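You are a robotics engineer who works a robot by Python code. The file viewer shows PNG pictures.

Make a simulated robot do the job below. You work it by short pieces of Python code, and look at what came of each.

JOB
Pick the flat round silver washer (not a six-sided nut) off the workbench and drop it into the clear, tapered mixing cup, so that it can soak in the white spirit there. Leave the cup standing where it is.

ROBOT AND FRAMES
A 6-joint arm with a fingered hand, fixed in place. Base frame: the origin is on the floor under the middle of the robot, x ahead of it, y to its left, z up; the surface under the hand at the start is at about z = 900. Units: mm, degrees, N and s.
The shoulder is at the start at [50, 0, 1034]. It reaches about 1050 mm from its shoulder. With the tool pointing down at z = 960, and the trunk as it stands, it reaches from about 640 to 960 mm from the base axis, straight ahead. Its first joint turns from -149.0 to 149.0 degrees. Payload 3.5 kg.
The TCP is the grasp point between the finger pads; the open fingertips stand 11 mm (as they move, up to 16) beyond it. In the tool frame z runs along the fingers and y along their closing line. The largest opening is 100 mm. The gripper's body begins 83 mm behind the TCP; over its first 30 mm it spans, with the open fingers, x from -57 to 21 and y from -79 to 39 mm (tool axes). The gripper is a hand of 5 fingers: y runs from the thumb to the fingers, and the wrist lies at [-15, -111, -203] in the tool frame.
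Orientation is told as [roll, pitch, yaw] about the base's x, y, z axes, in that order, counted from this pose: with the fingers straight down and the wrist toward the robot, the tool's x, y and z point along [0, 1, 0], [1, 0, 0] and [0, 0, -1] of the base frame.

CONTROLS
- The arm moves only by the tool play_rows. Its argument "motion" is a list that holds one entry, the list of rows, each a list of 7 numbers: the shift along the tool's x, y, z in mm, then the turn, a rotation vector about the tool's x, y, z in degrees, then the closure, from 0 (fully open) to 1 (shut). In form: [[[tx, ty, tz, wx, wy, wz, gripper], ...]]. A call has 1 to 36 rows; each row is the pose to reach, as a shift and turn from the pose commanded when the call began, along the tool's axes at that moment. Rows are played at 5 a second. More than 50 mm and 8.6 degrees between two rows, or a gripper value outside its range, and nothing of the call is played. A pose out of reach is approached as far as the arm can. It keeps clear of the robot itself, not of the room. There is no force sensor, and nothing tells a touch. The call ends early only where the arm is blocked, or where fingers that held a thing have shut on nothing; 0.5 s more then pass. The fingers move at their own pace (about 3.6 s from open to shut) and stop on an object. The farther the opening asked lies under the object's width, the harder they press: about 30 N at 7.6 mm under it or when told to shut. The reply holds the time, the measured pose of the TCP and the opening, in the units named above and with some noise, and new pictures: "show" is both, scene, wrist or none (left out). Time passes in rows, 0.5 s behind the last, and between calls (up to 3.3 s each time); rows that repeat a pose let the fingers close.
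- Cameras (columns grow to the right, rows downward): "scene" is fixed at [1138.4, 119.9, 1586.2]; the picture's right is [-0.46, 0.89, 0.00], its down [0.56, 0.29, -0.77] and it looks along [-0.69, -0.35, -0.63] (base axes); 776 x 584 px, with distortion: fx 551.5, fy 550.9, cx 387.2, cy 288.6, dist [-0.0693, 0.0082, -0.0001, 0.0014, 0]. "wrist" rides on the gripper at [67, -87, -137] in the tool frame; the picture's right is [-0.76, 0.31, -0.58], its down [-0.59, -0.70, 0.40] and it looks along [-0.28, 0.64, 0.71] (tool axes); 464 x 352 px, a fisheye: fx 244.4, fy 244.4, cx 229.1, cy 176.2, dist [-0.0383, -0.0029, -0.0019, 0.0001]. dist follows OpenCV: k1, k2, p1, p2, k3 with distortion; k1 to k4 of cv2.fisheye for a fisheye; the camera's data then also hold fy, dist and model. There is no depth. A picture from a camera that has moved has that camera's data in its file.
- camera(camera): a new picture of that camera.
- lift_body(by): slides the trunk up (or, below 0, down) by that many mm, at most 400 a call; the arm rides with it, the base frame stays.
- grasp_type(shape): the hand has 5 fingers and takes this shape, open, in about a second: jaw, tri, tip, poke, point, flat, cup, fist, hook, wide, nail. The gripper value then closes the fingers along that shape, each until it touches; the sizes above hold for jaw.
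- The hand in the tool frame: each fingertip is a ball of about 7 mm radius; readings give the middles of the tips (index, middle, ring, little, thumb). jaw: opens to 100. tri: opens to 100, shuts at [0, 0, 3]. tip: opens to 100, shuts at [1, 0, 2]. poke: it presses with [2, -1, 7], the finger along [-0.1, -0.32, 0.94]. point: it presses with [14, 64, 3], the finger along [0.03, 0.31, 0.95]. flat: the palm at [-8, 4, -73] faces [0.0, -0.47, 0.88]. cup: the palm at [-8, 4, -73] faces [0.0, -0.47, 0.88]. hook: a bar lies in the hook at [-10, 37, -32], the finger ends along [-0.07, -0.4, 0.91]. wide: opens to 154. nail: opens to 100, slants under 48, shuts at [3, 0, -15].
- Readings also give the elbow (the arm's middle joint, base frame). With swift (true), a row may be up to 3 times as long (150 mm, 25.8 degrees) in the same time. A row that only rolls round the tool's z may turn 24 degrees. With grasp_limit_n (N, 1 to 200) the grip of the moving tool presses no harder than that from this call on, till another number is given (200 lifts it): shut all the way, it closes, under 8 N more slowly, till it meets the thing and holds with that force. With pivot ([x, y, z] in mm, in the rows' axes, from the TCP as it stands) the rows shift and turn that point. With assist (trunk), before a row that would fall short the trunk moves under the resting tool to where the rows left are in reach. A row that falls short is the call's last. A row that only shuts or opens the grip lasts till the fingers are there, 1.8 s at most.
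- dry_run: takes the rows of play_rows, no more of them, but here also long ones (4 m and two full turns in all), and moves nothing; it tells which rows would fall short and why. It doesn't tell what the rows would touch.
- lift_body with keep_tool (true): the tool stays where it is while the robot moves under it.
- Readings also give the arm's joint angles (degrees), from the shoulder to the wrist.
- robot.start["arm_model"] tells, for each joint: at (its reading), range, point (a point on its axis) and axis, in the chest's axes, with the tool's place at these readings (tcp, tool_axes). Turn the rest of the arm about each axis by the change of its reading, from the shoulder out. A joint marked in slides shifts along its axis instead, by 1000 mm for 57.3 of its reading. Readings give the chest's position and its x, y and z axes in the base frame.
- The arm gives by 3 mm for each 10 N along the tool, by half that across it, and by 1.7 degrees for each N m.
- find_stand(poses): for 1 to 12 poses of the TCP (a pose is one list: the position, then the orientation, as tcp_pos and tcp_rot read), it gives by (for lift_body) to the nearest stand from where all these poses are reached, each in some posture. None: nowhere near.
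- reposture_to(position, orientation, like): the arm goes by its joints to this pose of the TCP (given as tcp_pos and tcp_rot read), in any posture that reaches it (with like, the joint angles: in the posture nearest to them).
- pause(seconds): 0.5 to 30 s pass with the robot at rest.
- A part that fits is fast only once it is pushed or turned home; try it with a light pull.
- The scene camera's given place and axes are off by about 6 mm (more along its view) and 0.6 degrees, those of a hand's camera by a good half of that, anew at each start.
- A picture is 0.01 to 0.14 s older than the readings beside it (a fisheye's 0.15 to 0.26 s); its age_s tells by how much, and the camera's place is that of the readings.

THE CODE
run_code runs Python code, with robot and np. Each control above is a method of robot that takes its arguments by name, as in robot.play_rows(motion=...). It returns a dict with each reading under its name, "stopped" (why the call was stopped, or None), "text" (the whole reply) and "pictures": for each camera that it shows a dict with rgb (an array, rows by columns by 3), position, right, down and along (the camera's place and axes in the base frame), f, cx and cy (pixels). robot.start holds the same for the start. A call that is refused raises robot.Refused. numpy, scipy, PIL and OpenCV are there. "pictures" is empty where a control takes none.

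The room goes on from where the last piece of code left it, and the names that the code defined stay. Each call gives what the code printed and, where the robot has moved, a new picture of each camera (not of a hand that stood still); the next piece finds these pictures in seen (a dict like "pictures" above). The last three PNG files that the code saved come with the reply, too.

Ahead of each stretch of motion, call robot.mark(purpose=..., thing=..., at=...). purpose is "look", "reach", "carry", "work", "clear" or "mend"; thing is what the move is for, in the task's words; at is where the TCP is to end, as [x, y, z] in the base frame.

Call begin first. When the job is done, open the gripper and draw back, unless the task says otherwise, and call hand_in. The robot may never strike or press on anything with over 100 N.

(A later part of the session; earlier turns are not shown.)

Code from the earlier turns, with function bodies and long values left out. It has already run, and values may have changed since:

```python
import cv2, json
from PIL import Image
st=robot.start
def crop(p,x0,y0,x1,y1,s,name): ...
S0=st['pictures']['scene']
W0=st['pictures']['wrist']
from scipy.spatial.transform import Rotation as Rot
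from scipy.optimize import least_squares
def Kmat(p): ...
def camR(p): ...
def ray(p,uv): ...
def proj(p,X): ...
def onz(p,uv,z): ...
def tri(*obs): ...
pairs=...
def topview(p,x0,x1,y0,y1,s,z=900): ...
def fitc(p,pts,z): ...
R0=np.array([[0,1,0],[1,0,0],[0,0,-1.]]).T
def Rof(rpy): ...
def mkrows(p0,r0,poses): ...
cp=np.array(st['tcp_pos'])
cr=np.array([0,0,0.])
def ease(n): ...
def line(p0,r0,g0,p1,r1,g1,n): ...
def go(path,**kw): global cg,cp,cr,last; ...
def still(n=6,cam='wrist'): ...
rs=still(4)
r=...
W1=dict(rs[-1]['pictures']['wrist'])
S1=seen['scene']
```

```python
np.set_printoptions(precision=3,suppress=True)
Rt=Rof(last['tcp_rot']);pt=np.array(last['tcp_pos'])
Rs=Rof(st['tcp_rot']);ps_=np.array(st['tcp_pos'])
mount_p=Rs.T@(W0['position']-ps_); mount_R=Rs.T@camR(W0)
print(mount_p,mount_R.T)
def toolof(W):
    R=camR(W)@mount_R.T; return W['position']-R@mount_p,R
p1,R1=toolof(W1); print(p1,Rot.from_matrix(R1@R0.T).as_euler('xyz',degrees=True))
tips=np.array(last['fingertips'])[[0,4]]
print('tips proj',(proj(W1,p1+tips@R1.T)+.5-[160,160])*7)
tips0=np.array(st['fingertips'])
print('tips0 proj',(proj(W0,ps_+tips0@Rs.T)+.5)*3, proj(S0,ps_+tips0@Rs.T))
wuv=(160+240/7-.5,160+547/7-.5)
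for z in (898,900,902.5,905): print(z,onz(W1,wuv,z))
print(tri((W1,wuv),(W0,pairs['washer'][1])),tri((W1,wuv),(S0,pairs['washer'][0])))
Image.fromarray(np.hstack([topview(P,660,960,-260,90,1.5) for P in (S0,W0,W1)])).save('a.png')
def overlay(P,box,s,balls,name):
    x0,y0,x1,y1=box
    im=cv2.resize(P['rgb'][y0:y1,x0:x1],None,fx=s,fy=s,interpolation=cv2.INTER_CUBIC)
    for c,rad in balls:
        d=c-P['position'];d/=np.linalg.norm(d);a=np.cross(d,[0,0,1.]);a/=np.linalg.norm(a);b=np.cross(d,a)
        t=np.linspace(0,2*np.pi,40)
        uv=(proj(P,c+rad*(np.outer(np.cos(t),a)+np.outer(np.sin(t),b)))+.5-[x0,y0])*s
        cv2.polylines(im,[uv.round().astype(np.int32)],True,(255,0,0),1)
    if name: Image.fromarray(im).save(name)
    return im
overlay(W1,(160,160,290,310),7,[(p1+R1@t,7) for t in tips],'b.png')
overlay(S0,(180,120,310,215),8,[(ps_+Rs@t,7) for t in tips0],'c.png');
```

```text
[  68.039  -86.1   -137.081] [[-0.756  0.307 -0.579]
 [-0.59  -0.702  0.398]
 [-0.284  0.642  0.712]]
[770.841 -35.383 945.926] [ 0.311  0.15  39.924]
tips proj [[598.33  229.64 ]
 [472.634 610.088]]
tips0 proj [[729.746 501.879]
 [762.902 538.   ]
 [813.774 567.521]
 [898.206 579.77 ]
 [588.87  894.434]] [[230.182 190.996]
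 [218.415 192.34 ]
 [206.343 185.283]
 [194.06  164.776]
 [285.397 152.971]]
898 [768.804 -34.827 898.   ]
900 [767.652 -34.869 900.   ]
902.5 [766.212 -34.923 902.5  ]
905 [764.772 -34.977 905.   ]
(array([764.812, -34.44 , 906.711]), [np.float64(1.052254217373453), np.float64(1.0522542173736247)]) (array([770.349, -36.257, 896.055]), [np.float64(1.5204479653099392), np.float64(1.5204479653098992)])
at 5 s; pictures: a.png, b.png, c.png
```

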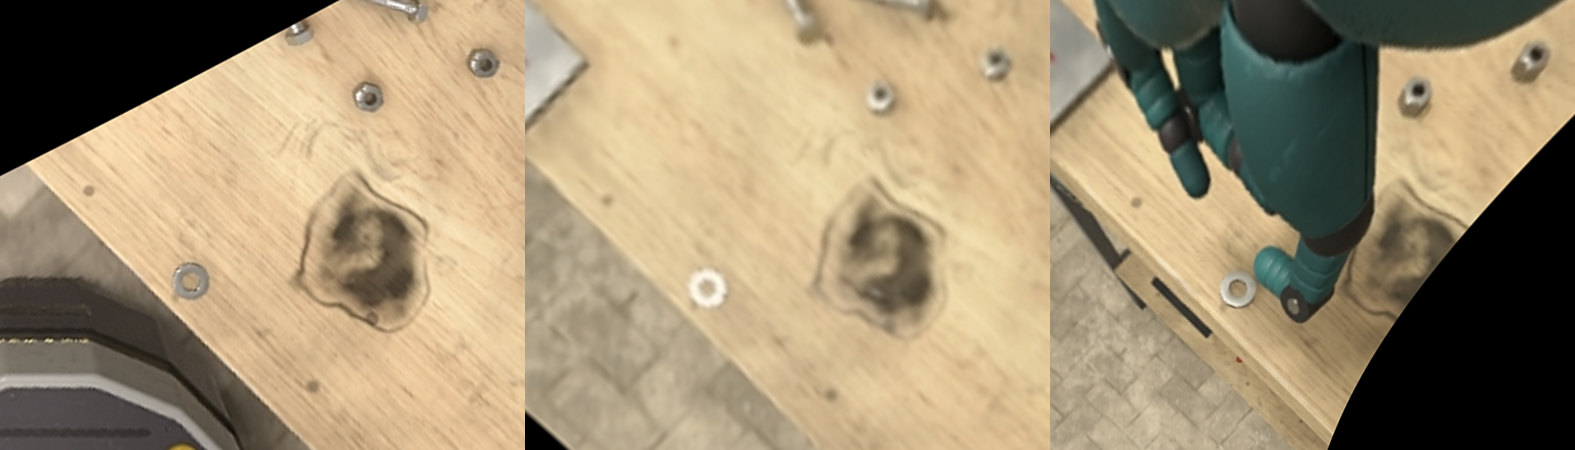

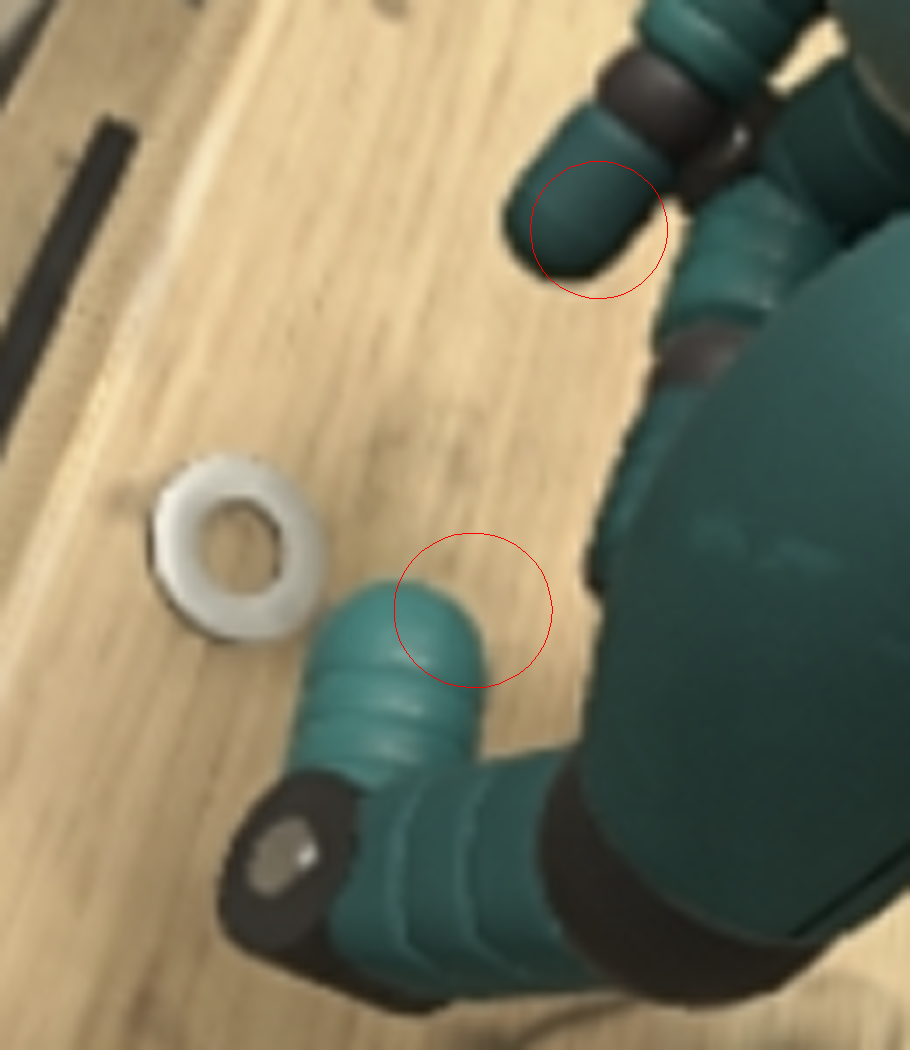

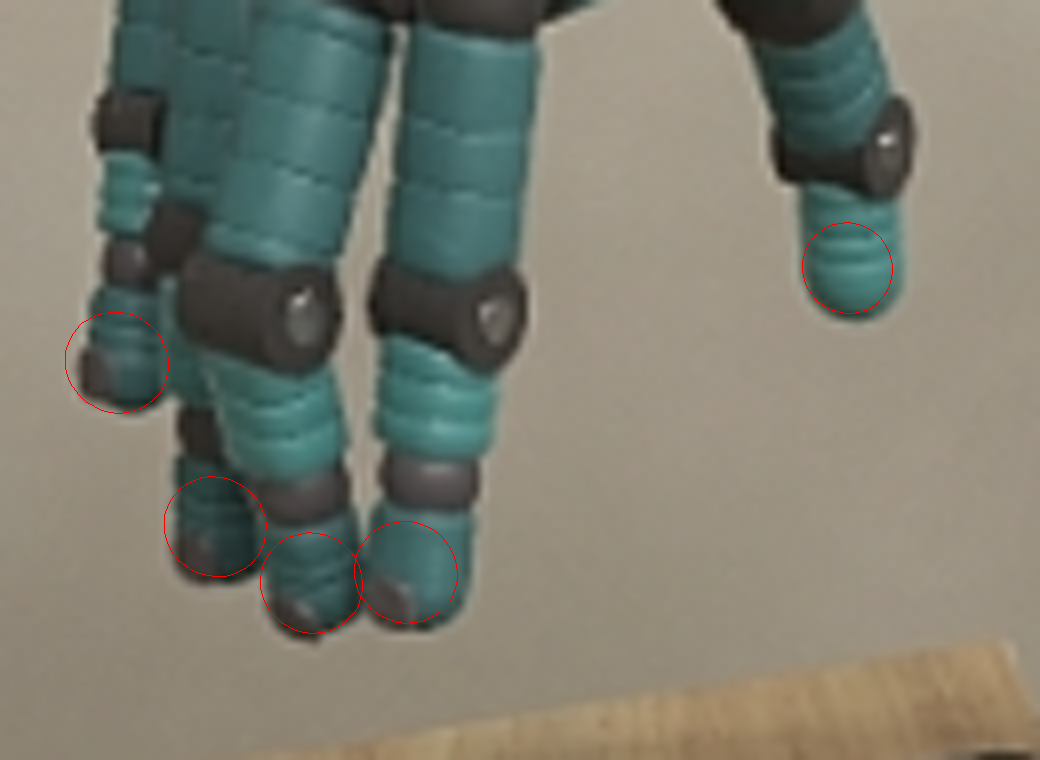

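```python
import re,ast
def tips_now(n=10):
    out=[]
    for i in range(n):
        d=np.ones(3)*(i/n-.45)
        t=robot.dry_run(motion=[mkrows(cp,cr,[(cp+d,cr,cg)])])['text']
        out.append(np.array(ast.literal_eval(t.split('(base frame): ')[1].split('\n')[0]))-d)
    return np.mean(out,0),np.std(out,0)
T,sd=tips_now();print(T,sd.max());print((T-cp)@Rof(cr))
mount_p=np.array([67,-87,-137.])
p0_,R0_=toolof(W0);p1,R1=toolof(W1);print(p0_,p1)
overlay(W0,(160,140,310,330),6,[(p0_+R0_@t,7) for t in tips0],'a.png')
overlay(W1,(160,160,290,310),7,[(p1+R1@t,7) for t in ((T-cp)@Rof(cr))[[0,4]]],'b.png');
```

```text
[[786.  -19.6 960.7]
 [768.5 -50.  979.7]
 [774.3 -64.7 987.7]
 [780.7 -70.9 994.7]
 [753.  -48.6 960.7]] 0.28722813232691724
[[  2.921  22.032 -15.7  ]
 [ -9.118 -10.914 -34.7  ]
 [-24.107 -15.92  -42.7  ]
 [-32.97  -15.003 -49.7  ]
 [  1.918 -21.888 -15.7  ]]
[ 685.2   -286.361 1283.983] [770.865 -34.008 946.011]
at 5 s; pictures: scene, wrist, a.png, b.png
```

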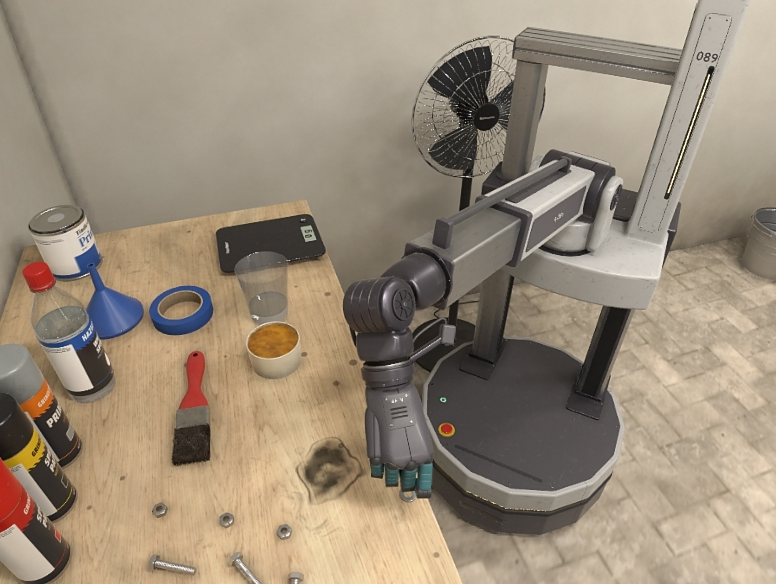

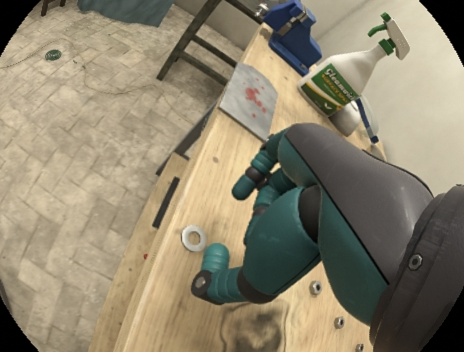

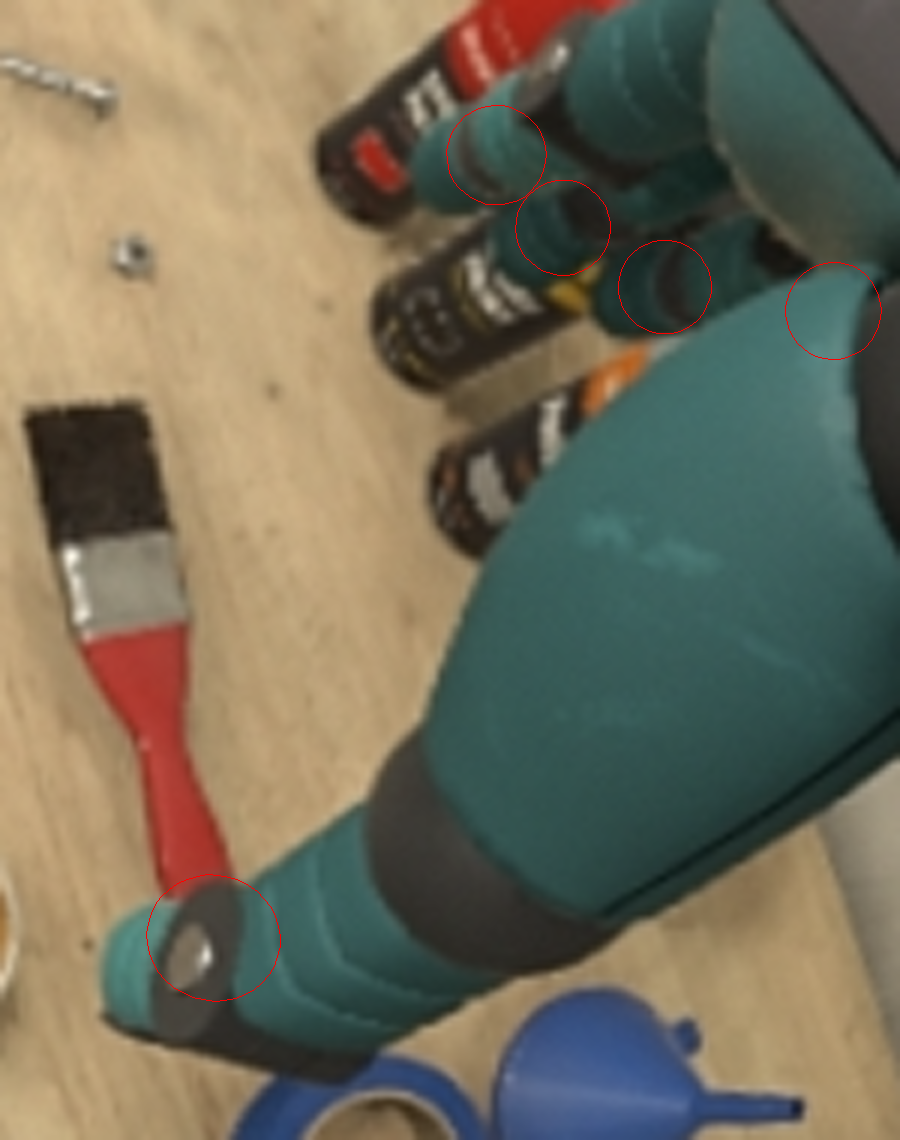

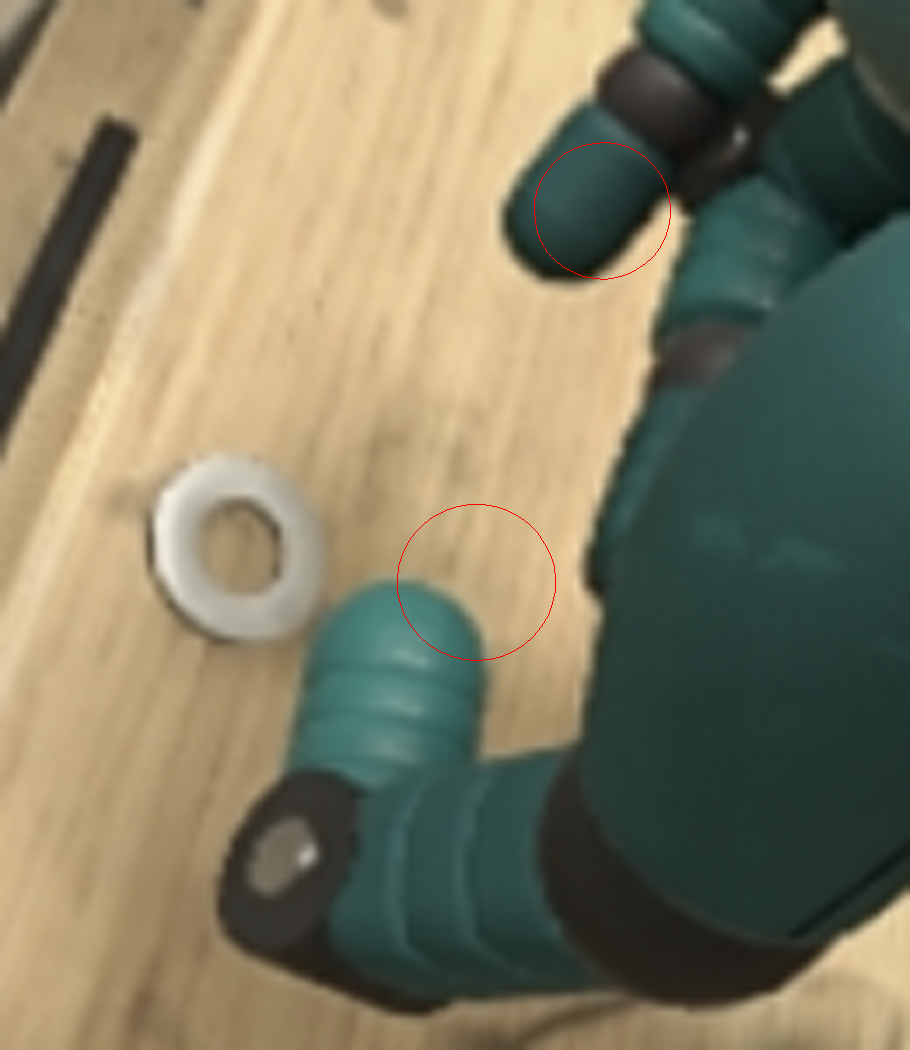

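```python
def patch(P,c,h,s=2,z=900):
    return cv2.cvtColor(topview(P,c[0]-h,c[0]+h,c[1]-h,c[1]+h,s,z),cv2.COLOR_RGB2GRAY).astype(np.float32)
def match(Pa,Pb,c,h=12,m=12,s=2,z=900):
    a=cv2.GaussianBlur(patch(Pa,c,h,s,z),(0,0),2);b=cv2.GaussianBlur(patch(Pb,c,h+m,s,z),(0,0),2)
    r=cv2.matchTemplate(b,a,cv2.TM_CCOEFF_NORMED);_,v,_,(j,i)=cv2.minMaxLoc(r)
    return np.array([c[0]-(i-m*s)/s,c[1]-(j-m*s)/s,z]),v
feats=[]
cands={'k0':(833,31),'k4':(703,-118),'k1':(618,-309),'k2':(648,-226),'k3':(596,-225),'stL':(775,-111),'stC':(795,-150),'stT':(838,-148),'stR':(812,-190),'stB':(745,-168)}
for k,c in cands.items():
    ob={'S':proj(S0,[*c,900])[0]}
    for nm,P in (('W0',W0),('W1',W1)):
        uv=proj(P,[*c,900])[0]
        if not(10<uv[0]<454 and 10<uv[1]<340): continue
        X,v=match(S0,P,c,h=18 if k=='stC' else 11)
        print(k,nm,X[:2]-c,round(v,2))
        if v>.75: ob[nm]=proj(P,X)[0]
    feats.append((k,np.array([*c,900.]),0,ob))
crop(W1,200,40,340,160,8,'a.png');crop(W0,30,20,110,120,10,'b.png');crop(W1,295,270,375,352,10,'c.png')
```

```text
k0 W0 [-6.5  4.5] 0.95
k0 W1 [-8.   1.5] 0.99
k4 W0 [-5.5  4.5] 0.96
k1 W0 [-4.  4.] 0.91
k2 W0 [-5.   4.5] 0.99
k3 W0 [-5.  4.] 0.99
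stL W0 [-5.  5.] 0.98
stL W1 [ -4. -12.] 0.33
stC W0 [-5.   5.5] 0.98
stC W1 [-5.   2.5] 0.89
stT W0 [-4.5  5.5] 0.98
stT W1 [-6.   2.5] 0.98
stR W0 [-5.  5.] 0.98
stB W0 [-5.  5.] 0.97
at 5 s; pictures: a.png, b.png, c.png
```

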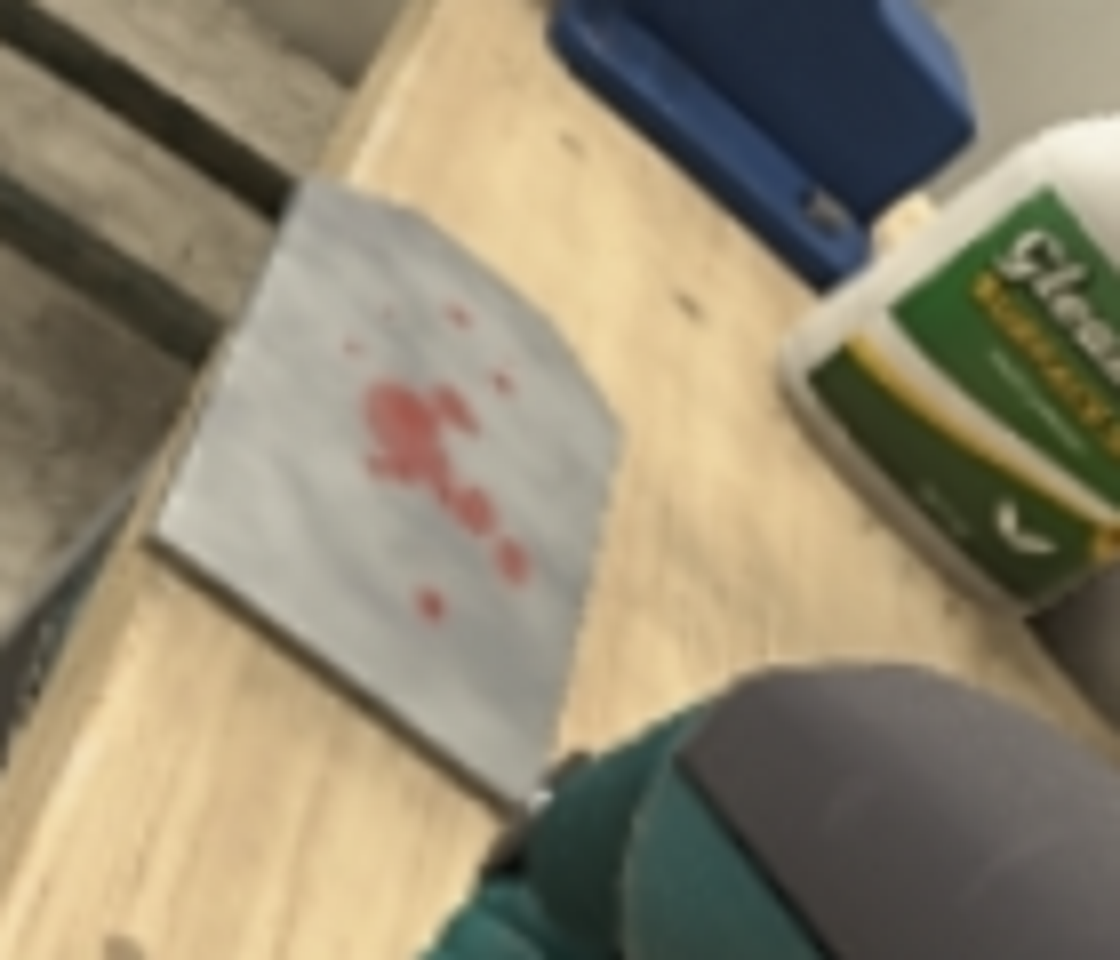

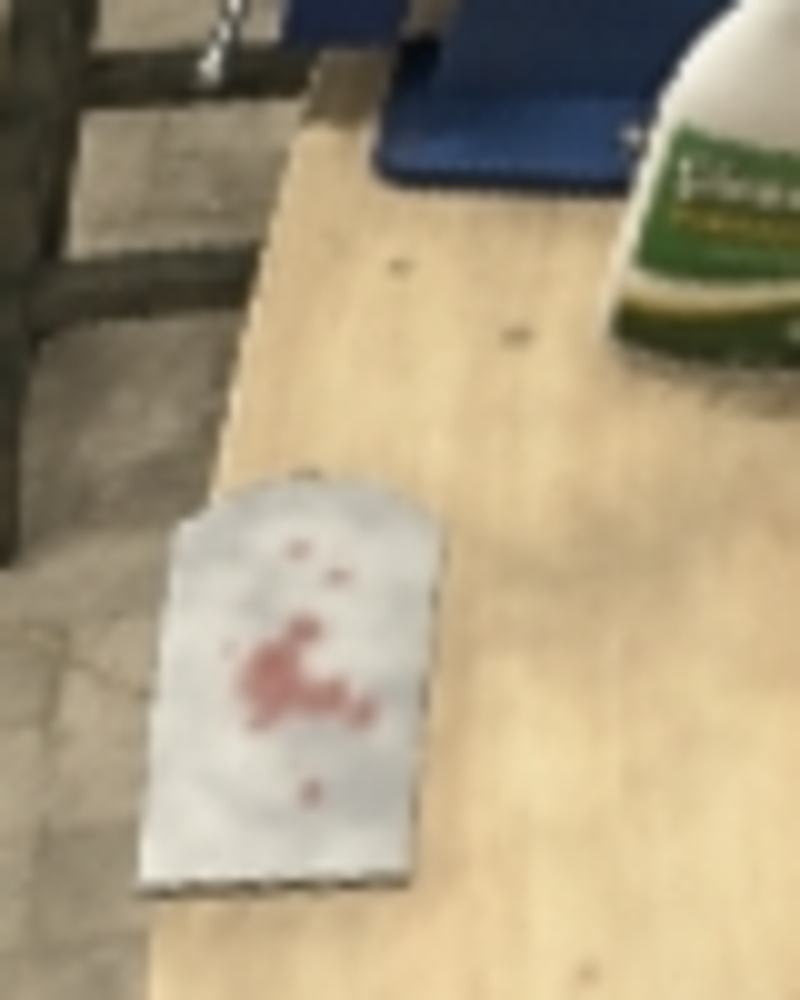

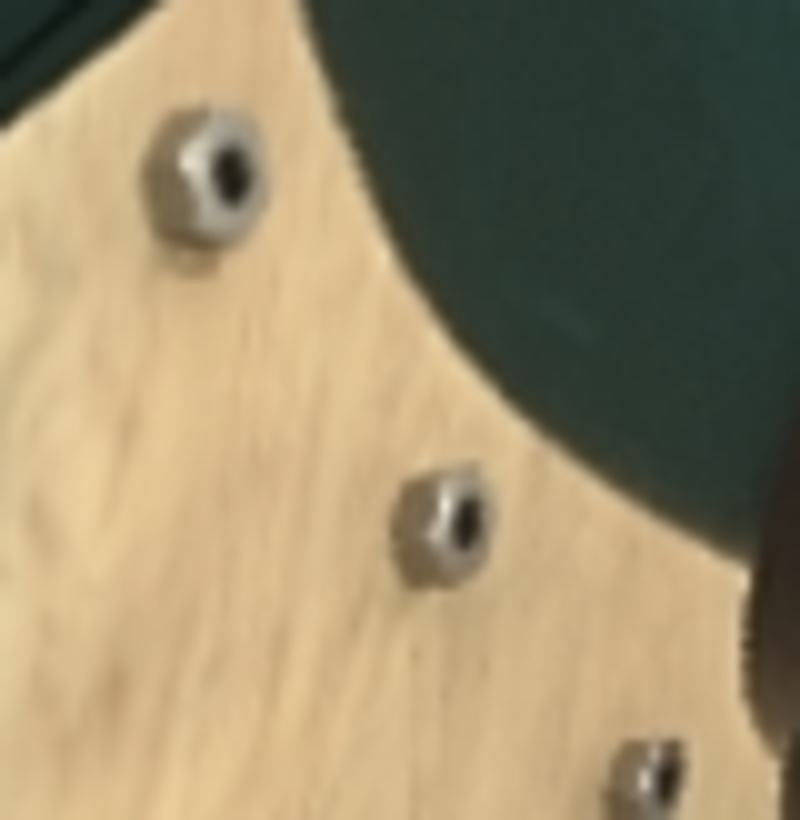

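```python
def c2(x0,y0,s,u,v): return np.array([x0+u/s-.5,y0+v/s-.5])
F=[(k,X,h,dict(o)) for k,X,h,o in feats]
def addf(k,h,**ob):
    cams={'S':S0,'W0':W0,'W1':W1}
    F.append((k,tri(*[(cams[n],tuple(u)) for n,u in ob.items()])[0],h,ob))
A=lambda u,v:c2(200,40,8,u,v);B=lambda u,v:c2(30,20,10,u,v)
addf('f1',0,W1=A(571,144),W0=B(400,266));addf('f2',0,W1=A(686,304),W0=B(517,335))
addf('r1',None,W1=A(431,606),W0=B(311,792));addf('r2',None,W1=A(458,316),W0=B(298,549));addf('r3',None,W1=A(502,381),W0=B(338,576))
addf('n3',None,W1=c2(295,270,10,232,173),W0=c2(40,100,7,561,404),S=c2(140,490,6,863,241))
addf('n2',None,W1=c2(295,270,10,466,522),W0=c2(40,100,7,765,491),S=c2(140,490,6,516,171))
addf('n1',None,W1=c2(295,270,10,667,776),W0=c2(40,100,7,1001,574),S=c2(140,490,6,115,110))
addf('washer',2.5,W1=c2(160,160,7,241,546),W0=c2(40,100,7,88,466),S=c2(368,460,10,403,336))
def fixcam(P,dp,dr,bp=np.zeros(3),br=np.zeros(3)):
    Q=dict(P);R=camR(P)
    R2=Rot.from_rotvec(br,degrees=True).as_matrix()@R@Rot.from_rotvec(dr,degrees=True).as_matrix()
    Q['position']=P['position']+R@dp+bp;Q['right'],Q['down'],Q['along']=R2.T;return Q
WT=dict(W0);WT['position']=mount_p;WT['right'],WT['down'],WT['along']=mount_R.T
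tipobs=[(tips0[0],c2(160,140,6,457,167)),(tips0[1],c2(160,140,6,533,243)),(tips0[2],c2(160,140,6,633,297)),(tips0[4],c2(160,140,6,170,968)),
        (tips[0],c2(160,160,7,565,220)),(tips[1],c2(160,160,7,396,668))]
tipS=[(tips0[0],c2(180,120,8,418,583)),(tips0[1],c2(180,120,8,314,592)),(tips0[2],c2(180,120,8,217,543)),(tips0[3],c2(180,120,8,128,373)),(tips0[4],c2(180,120,8,853,270))]
def solve(tipsig):
    def unpack(x):
        cams={'S':fixcam(S0,x[0:3],x[3:6]),'W0':fixcam(W0,x[6:9],x[9:12],x[12:15],x[15:18]),'W1':fixcam(W1,x[6:9],x[9:12],x[18:21],x[21:24])}
        return cams,x[24],x[25:].reshape(-1,3)
    def res(x):
        cams,zt,X=unpack(x)
        r=[x[0:3]/[4,4,7],x[3:6]/.45,x[6:9]/[3,3,4],x[9:12]/.3,x[12:15]/1,x[15:18]/.12,x[18:21]/1,x[21:24]/.12,[(zt-900)/5]]
        for (k,_,h,ob),Xi in zip(F,X):
            if h is not None: r.append([(Xi[2]-zt-h)/.3])
            for n,u in ob.items(): r.append((proj(cams[n],Xi)[0]-u)/.35)
        Wt=fixcam(WT,x[6:9],x[9:12])
        for t,u in tipobs: r.append((proj(Wt,t)[0]-u)/tipsig)
        for t,u in tipS: r.append((proj(cams['S'],p0_+x[12:15]+R0_@t)[0]-u)/tipsig)
        return np.concatenate(r)
    x0=np.r_[np.zeros(24),900,np.concatenate([f[1] for f in F])]
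    s=least_squares(res,x0);cams,zt,X=unpack(s.x)
    cov=np.linalg.inv(s.jac.T@s.jac);sd=np.sqrt(np.diag(cov))
    print('cost',s.cost,'S',s.x[:6],'W',s.x[6:12],'e0',s.x[12:18],'e1',s.x[18:24]);print('zt',zt,sd[24],'washer',X[-1],sd[-3:]);print((s.fun[-22:]*tipsig).reshape(-1,2).T)
    return s.x,cams
for sg in (100,5,2.5): xs,cams=solve(sg)
```

```text
cost 7.373551421425306 S [-0.023  0.29   1.01   0.085  0.085 -0.468] W [ 1.739 -1.071  2.493 -0.115  0.106  0.025] e0 [-0.046 -0.385 -0.177  0.03   0.029  0.069] e1 [ 0.05   0.388  0.222 -0.018 -0.049 -0.09 ]
zt 899.5435965133995 2.905170260461432 washer [770.23  -34.41  901.957] [2.585 2.28  2.911]
[[ 4.142  2.777  3.313  3.64   1.408  6.903 -1.862 -0.675 -0.599 -1.623
  -0.513]
 [-1.392 -1.873 -0.919 -2.451  0.808 -8.048 -1.742 -1.62  -2.675 -2.092
  -0.277]]
cost 9.388608138294561 S [-0.067 -0.121 -1.733  0.08   0.048 -0.438] W [ 3.804 -2.318  2.335 -0.095  0.091  0.051] e0 [-0.022 -0.193 -0.227  0.052  0.032  0.073] e1 [-0.     0.187  0.161 -0.031 -0.046 -0.095]
zt 900.9422249200015 2.253669664047196 washer [771.914 -34.255 903.354] [1.875 1.542 2.266]
[[ 1.721  0.474  1.056  0.634 -1.463  3.641 -0.685  0.544  0.662 -0.314
   0.319]
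 [ 0.19  -0.368  0.56  -1.009  2.648 -6.141 -0.797 -0.686 -1.71  -1.024
   0.674]]
cost 13.219762047666581 S [ 0.124 -0.32  -2.294  0.049  0.036 -0.374] W [ 4.383 -2.789  2.705 -0.13   0.085  0.09 ] e0 [ 0.029 -0.089 -0.309  0.063  0.038  0.078] e1 [-0.046  0.071  0.219 -0.035 -0.053 -0.104]
zt 901.1264782537054 1.8667818176874649 washer [772.608 -34.203 903.536] [1.51  1.224 1.884]
[[ 1.06  -0.126  0.505 -0.21  -2.229  2.754 -0.656  0.585  0.704 -0.288
   0.257]
 [ 0.589  0.021  0.951 -0.287  3.204 -5.39  -0.548 -0.428 -1.436 -0.718
   0.839]]
at 5 s; pictures: none, as the robot has not moved
```

```python
robot.mark(purpose="reach",thing="flat round silver washer",at=[774,-36,892])
r=go(line(cp,cr,cg,[773.3,-36.2,899],cr,cg,6))
W2=seen_w=robot.camera(camera='wrist')['pictures']['wrist'];S2=robot.camera(camera='scene')['pictures']['scene']
print(toolof(W2)[0])
crop(W2,160,160,290,310,7,'a.png');crop(S2,340,430,450,540,8,'b.png')
```

```text
time_s: 6.2
tcp_pos: [773.3, -35.3, 899.9]
tcp_rot: [0.2, 0.1, 40.0]
finger_gap: 35.8
shape: nail
fingertips: [[2.3, 24.7, -13.9], [-8.9, -12.2, -32.0], [-25.1, -16.5, -40.1], [-33.2, -16.5, -48.0], [2.6, -26.0, -15.0]]
joint angles: [10.4, 96.0, 0.0, 10.5, 29.1, -72.9, -53.3]
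elbow: [599.4, -100.3, 1092.4]
joints allow a turn about the tool's z of: [160.0, -20.0]
trunk travel left (down, up): [-529.0, 181.0]
chest position: [-0.1, 0.9, 1033.4]
chest axes: [[1.0, 0.0, 0.0004], [0.0, 1.0, -0.0004], [-0.0004, 0.0004, 1.0]]
[774.335 -35.913 900.157]
at 6 s; pictures: scene, wrist, a.png, b.png
```

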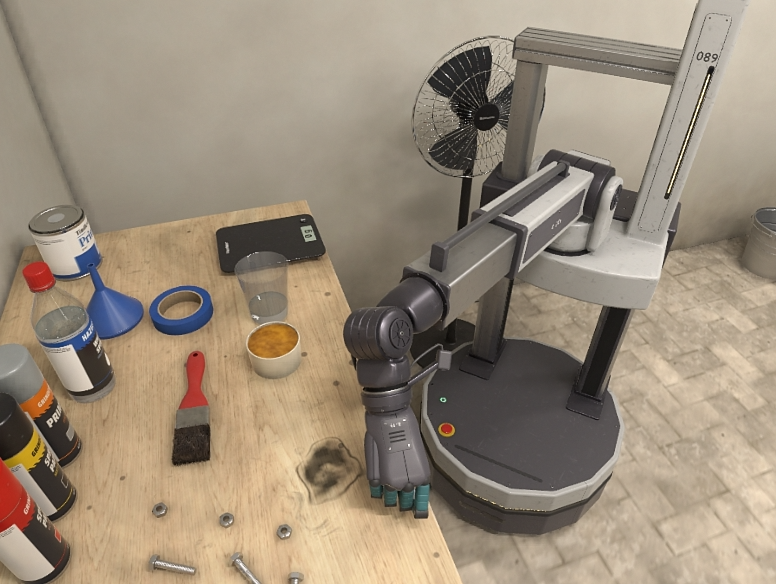

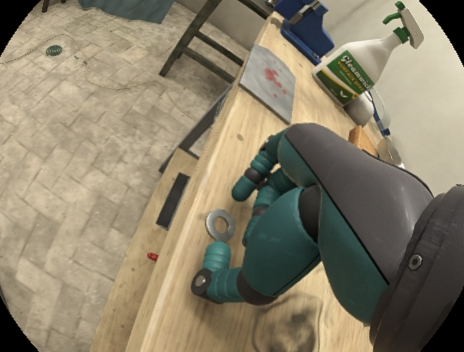

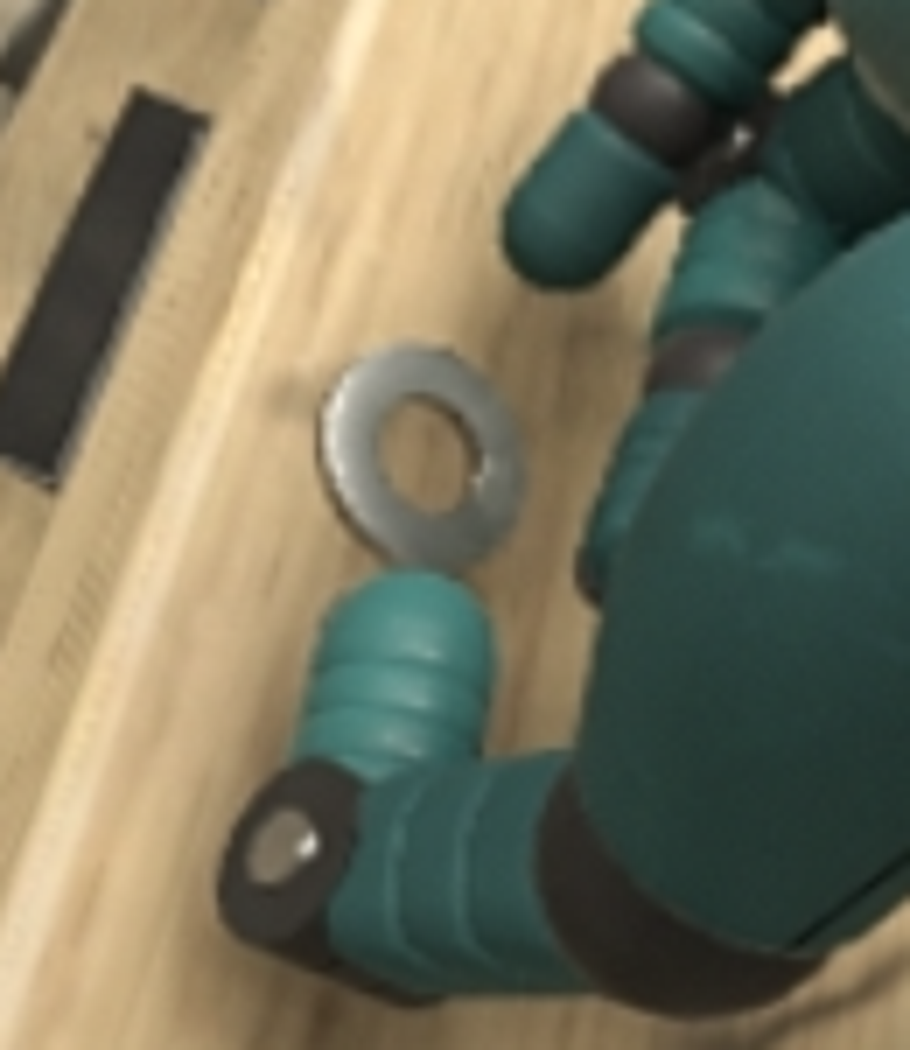

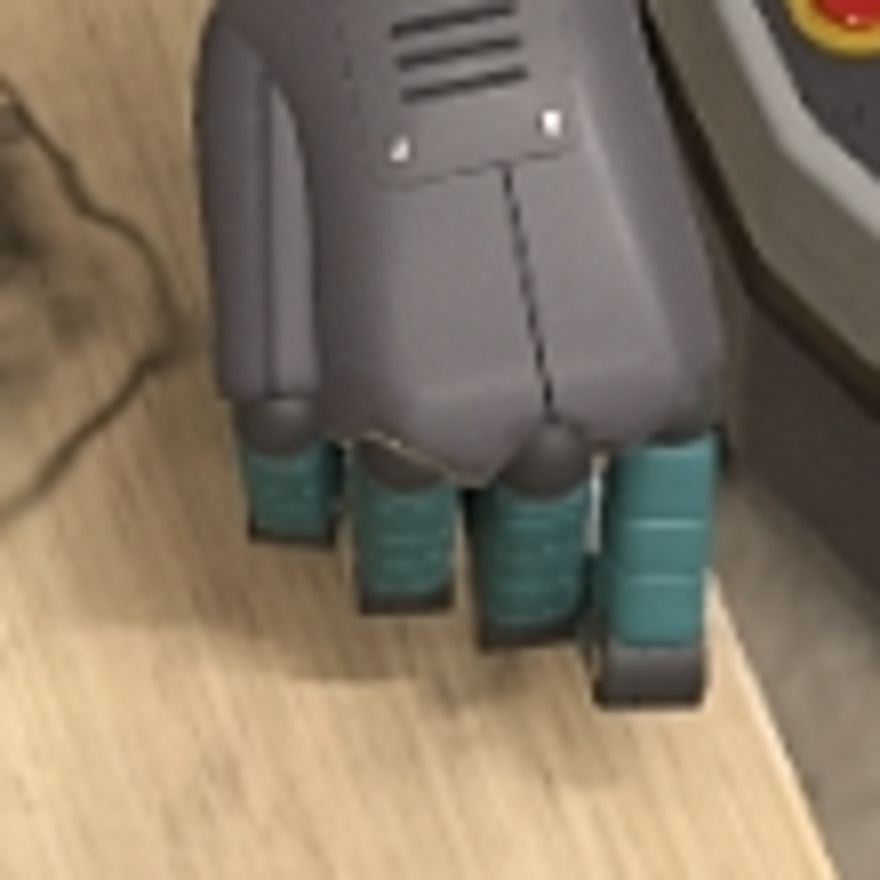

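```python
tips2=np.array(last['fingertips'])[[0,4]]
tipobs[4:]=[(tips2[0],c2(160,160,7,563,228)),(tips2[1],c2(160,160,7,406,658))]
xs,cams=solve(1.5)
W2c=fixcam(W2,xs[6:9],xs[9:12]);p2,R2=toolof(W2)
out=[c2(160,160,7,*u) for u in [(322,432),(345,372),(408,343),(470,362),(513,415),(526,480),(505,540),(380,540),(340,492)]]
for z in (901,903.3,905.5):
    c,sd=fitc(W2c,[tuple(u) for u in out],z); print(z,c,sd,R2.T@(np.array([*c[:2],z])-p2))
print(tri((W2c,tuple(c2(160,160,7,424,455))),(cams['W1'],tuple(c2(160,160,7,241,546)))))
overlay(W2c,(160,160,290,310),7,[(p2+R2@t,7) for t in tips2]+[(np.array([*(p2+R2@t)[:2],901]),1) for t in tips2]+[(np.array([*(p2+R2@tips2.mean(0))[:2],903.3]),1)],'a.png');
```

```text
cost 10.37174680445169 S [-0.116 -0.815 -2.093  0.041  0.068 -0.363] W [ 4.113 -2.82   2.282 -0.148  0.119  0.105] e0 [-0.085 -0.077 -0.319  0.058  0.041  0.08 ] e1 [ 0.081  0.084  0.197 -0.039 -0.05  -0.101]
zt 901.3945318142828 1.6757358630058663 washer [772.27  -34.243 903.802] [1.322 1.104 1.695]
[[ 1.219 -0.002  0.591  0.222 -0.364 -0.81  -0.774  0.458  0.567 -0.436
   0.127]
 [ 0.562 -0.036  0.868 -0.592 -0.397 -0.807 -0.238 -0.121 -1.133 -0.421
   1.085]]
901 [774.974 -34.732  12.031] 0.2539921709318613 [ 0.499  1.248 -0.842]
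903.3 [773.233 -34.813  11.831] 0.2497731026926016 [ 1.568 -0.14  -3.134]
905.5 [771.568 -34.89   11.64 ] 0.2457374722028699 [ 2.592 -1.467 -5.328]
(array([773.027, -34.498, 902.491]), [np.float64(0.3212979608448699), np.float64(0.3212979608448802)])
at 6 s; pictures: a.png
```

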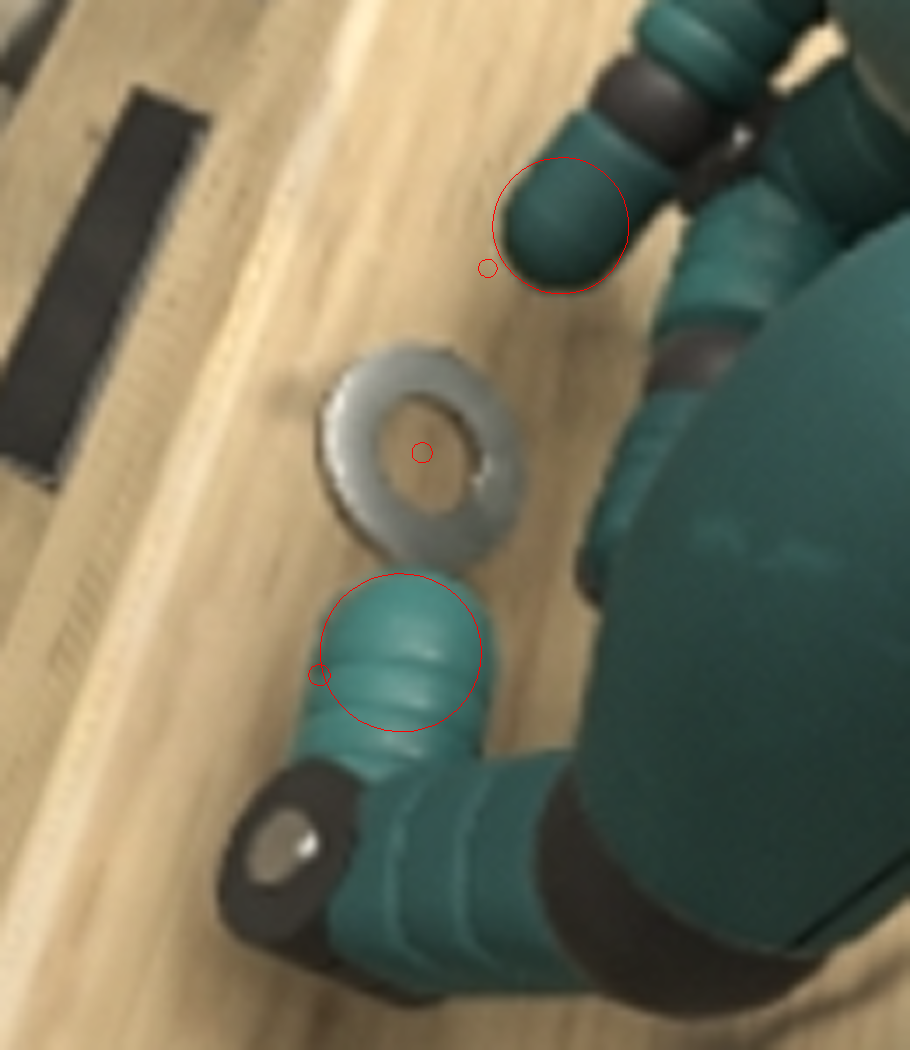

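```python
robot.mark(purpose="reach",thing="flat round silver washer",at=[775,-36,891])
r=go(line(cp,cr,cg,[774.4,-37.0,890.3],cr,cg,3))
W3=robot.camera(camera='wrist')['pictures']['wrist']
print(toolof(W3)[0])
crop(W3,160,160,290,310,7,'a.png')
```

```text
time_s: 7.1
tcp_pos: [772.7, -35.4, 894.1]
tcp_rot: [0.2, 0.0, 40.0]
finger_gap: 36.3
shape: nail
fingertips: [[1.7, 25.0, -14.4], [-8.9, -12.2, -32.0], [-25.1, -16.5, -40.1], [-33.2, -16.5, -48.0], [2.6, -26.0, -15.0]]
joint angles: [10.5, 95.4, 0.0, 10.5, 29.4, -72.2, -53.6]
elbow: [602.1, -101.6, 1087.4]
joints allow a turn about the tool's z of: [160.0, -20.0]
trunk travel left (down, up): [-529.0, 181.0]
chest position: [-0.4, 0.8, 1033.5]
chest axes: [[1.0, 0.0, 0.0007], [0.0, 1.0, -0.0004], [-0.0007, 0.0004, 1.0]]
[772.964 -36.126 892.066]
at 7 s; pictures: scene, wrist, a.png
```

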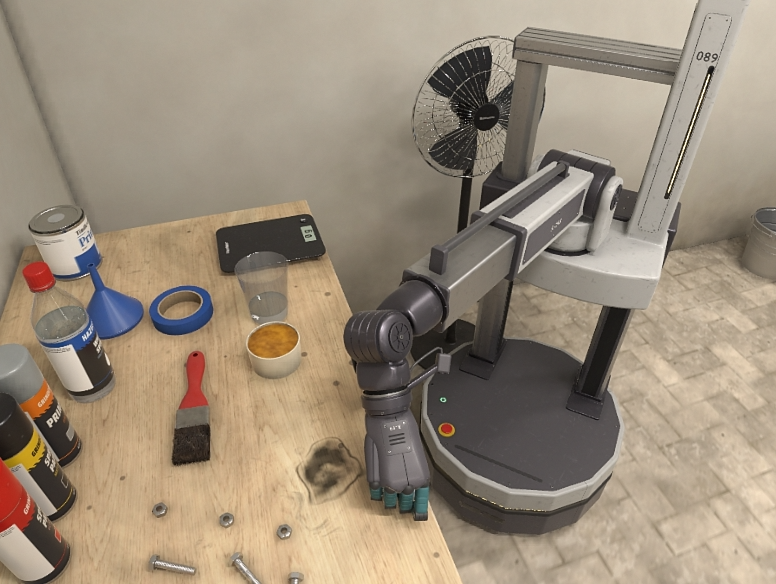

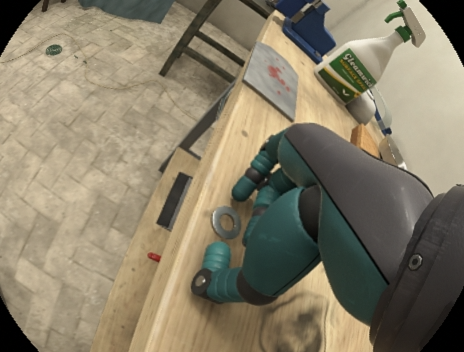

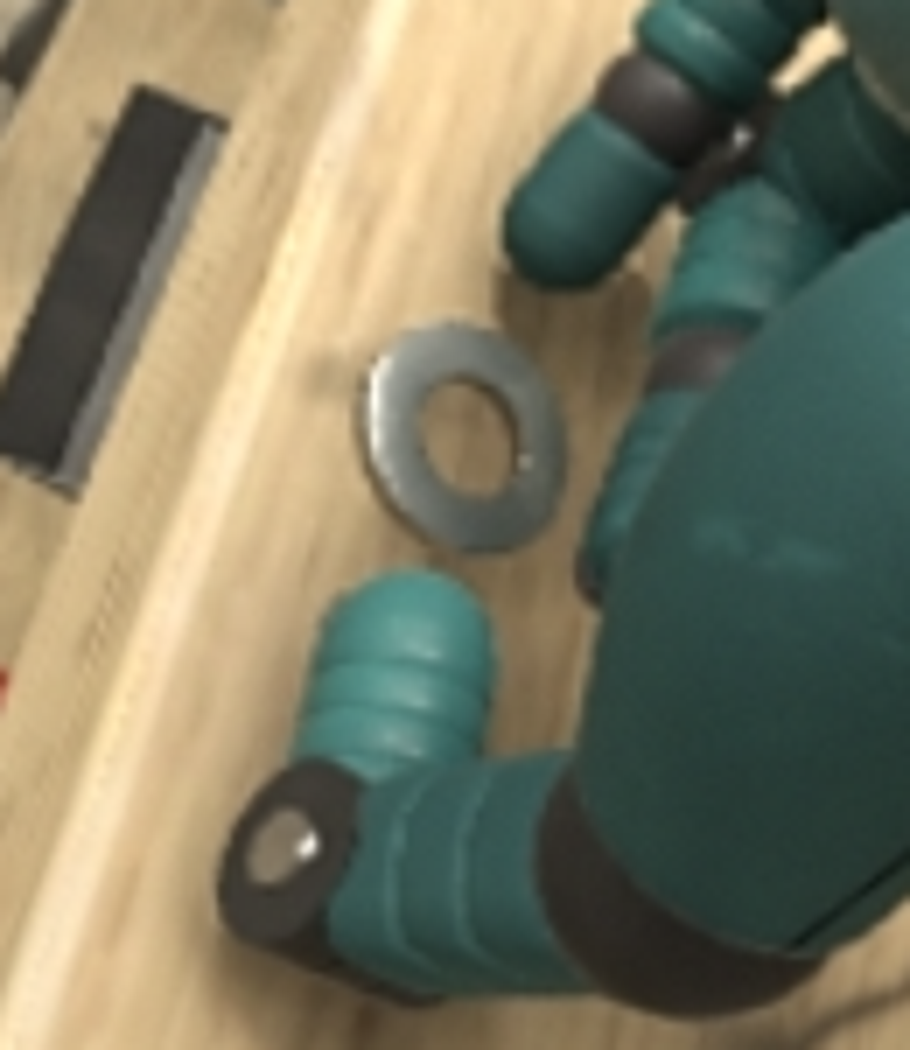

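```python
from scipy.ndimage import map_coordinates, gaussian_filter
def hp(P):
    g=cv2.cvtColor(P['rgb'],cv2.COLOR_RGB2GRAY).astype(float);g=np.log(g+10)
    return gaussian_filter(g,.8)-gaussian_filter(g,4)
def relmotion(Pa,Pb,init):
    ga=cv2.cvtColor(Pa['rgb'],cv2.COLOR_RGB2GRAY);gb=cv2.cvtColor(Pb['rgb'],cv2.COLOR_RGB2GRAY)
    regs=[((206,208,236,238),903),((258,300,316,348),900.7),((255,55,290,105),903),((20,70,140,300),0),((226,128,250,150),900.7),((40,30,180,80),0)]
    X=[];I=[];ha,hb=hp(Pa),hp(Pb);w=[]
    for (x0,y0,x1,y1),z in regs:
        stp=1 if z>0 else 2
        for v in range(y0,y1,stp):
            for u in range(x0,x1,stp):
                X.append(onz(Pa,(u,v),z));I.append(ha[v,u])
    X=np.array(X);I=np.array(I)
    def res(x):
        uv=proj(fixcam(Pa,np.zeros(3),np.zeros(3),x[:3],x[3:]),X)
        return map_coordinates(hb,[uv[:,1],uv[:,0]],order=3)-I
    s=least_squares(res,np.r_[init,0.01,0.01,0.01],loss='soft_l1',f_scale=.03,diff_step=1e-3)
    return s.x
m=relmotion(W2c,W3,[0.1,0.1,-7]);print(m)
W3c=fixcam(W2c,np.zeros(3),np.zeros(3),m[:3],m[3:]);W3c['rgb']=W3['rgb']
dR=Rot.from_rotvec(m[3:],degrees=True).as_matrix()
p3=W3c['position']+dR@(p2-W2c['position']);R3=dR@R2;print('tcp moved',p3-p2)
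for z in (902,903.3):
    c,sd=fitc(W2c,[tuple(u) for u in out],z); print(z,R3.T@(np.array([*c[:2],z])-p3))
```

```text
[-0.443 -0.203 -7.221  0.051 -0.1   -0.037]
tcp moved [-0.198 -0.147 -7.036]
902 [ 0.986  0.902 -8.873]
903.3 [  1.589   0.119 -10.171]
at 7 s; pictures: none, as the robot has not moved
```

```python
robot.mark(purpose="reach",thing="flat round silver washer",at=[774,-36,893])
r=go([(cp,cr,1.0)],grasp_limit_n=5)
W4=robot.camera(camera='wrist')['pictures']['wrist']
crop(W4,160,160,290,310,7,'a.png')
```

```text
time_s: 9.0
tcp_pos: [772.4, -35.5, 893.9]
tcp_rot: [0.2, 0.1, 40.0]
finger_gap: 16.0
shape: nail
fingertips: [[3.1, 14.2, -15.3], [-7.1, -13.9, -37.3], [-22.8, -18.7, -45.4], [-32.1, -18.2, -54.6], [3.2, -17.5, -15.1]]
joint angles: [10.4, 95.3, 0.0, 10.5, 29.4, -72.3, -53.7]
elbow: [602.1, -101.6, 1087.4]
joints allow a turn about the tool's z of: [160.0, -20.0]
trunk travel left (down, up): [-529.0, 181.0]
chest position: [-0.6, 0.8, 1033.5]
chest axes: [[1.0, -0.0001, 0.0009], [0.0001, 1.0, -0.0004], [-0.0009, 0.0004, 1.0]]
at 9 s; pictures: scene, wrist, a.png
```

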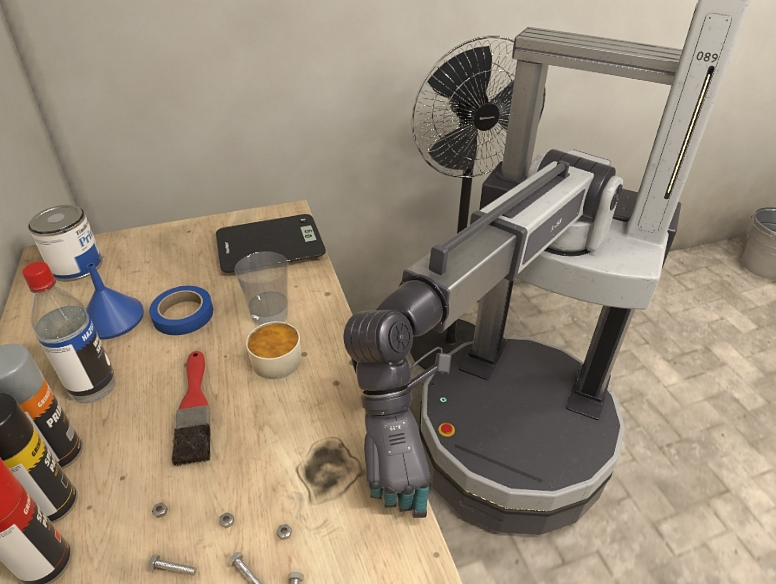

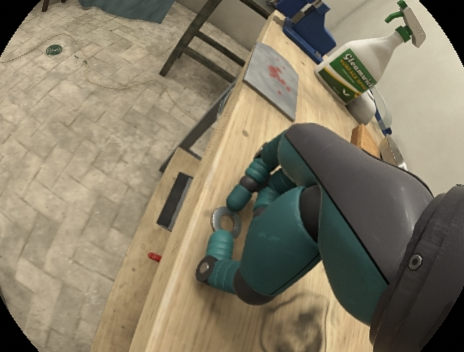

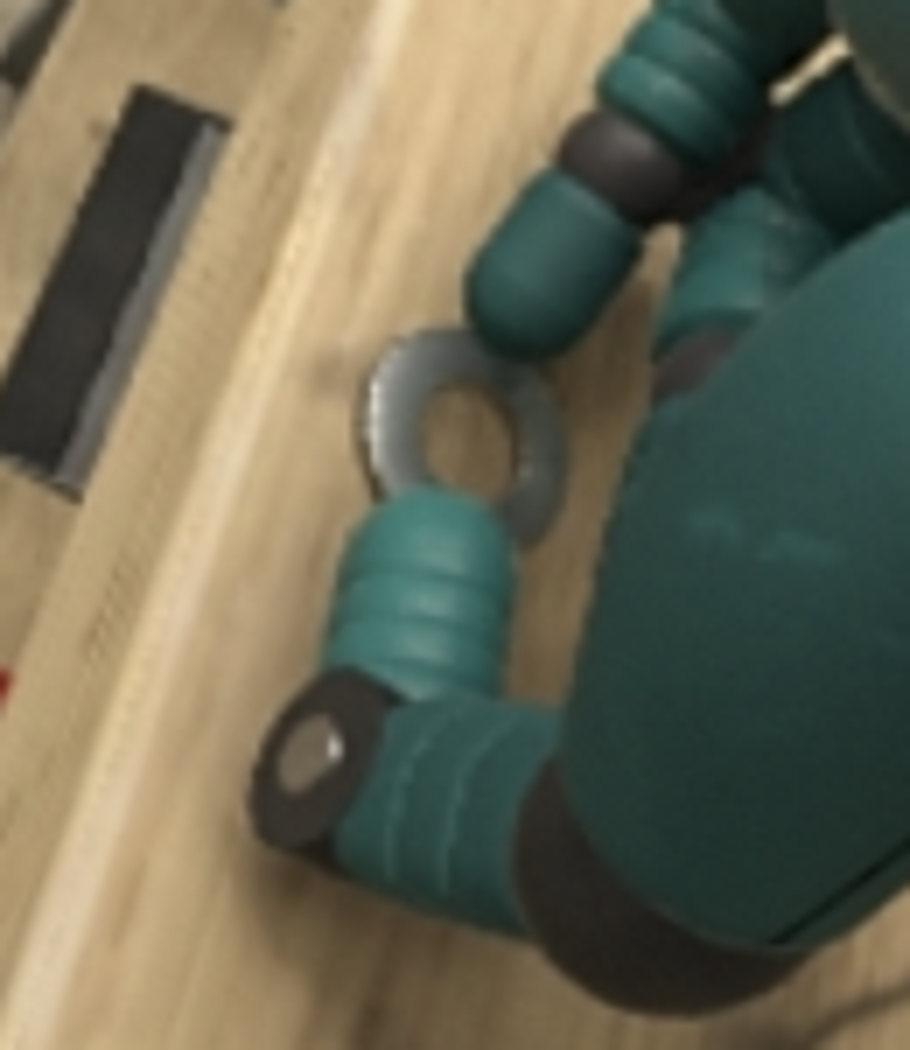

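```python
robot.mark(purpose="carry",thing="flat round silver washer",at=[558,-422,1015])
r=go([(cp+[0,0,8*i],cr,1.0) for i in (1,2,3)])
W5=robot.camera(camera='wrist')['pictures']['wrist']
crop(W5,160,160,290,310,7,'a.png')
```

```text
time_s: 10.1
tcp_pos: [773.6, -37.0, 914.1]
tcp_rot: [0.2, 0.1, 40.0]
finger_gap: 16.9
shape: nail
fingertips: [[4.1, 15.5, -15.3], [-7.0, -15.2, -45.0], [-22.9, -18.2, -50.6], [-31.8, -17.4, -59.1], [3.2, -17.5, -15.1]]
joint angles: [10.5, 97.2, 0.0, 10.6, 28.9, -74.0, -52.7]
elbow: [601.1, -101.3, 1106.1]
joints allow a turn about the tool's z of: [160.0, -20.0]
trunk travel left (down, up): [-529.0, 181.0]
chest position: [-0.1, 0.8, 1033.4]
chest axes: [[1.0, 0.0, 0.0004], [0.0, 1.0, -0.0004], [-0.0004, 0.0004, 1.0]]
at 10 s; pictures: scene, wrist, a.png
```

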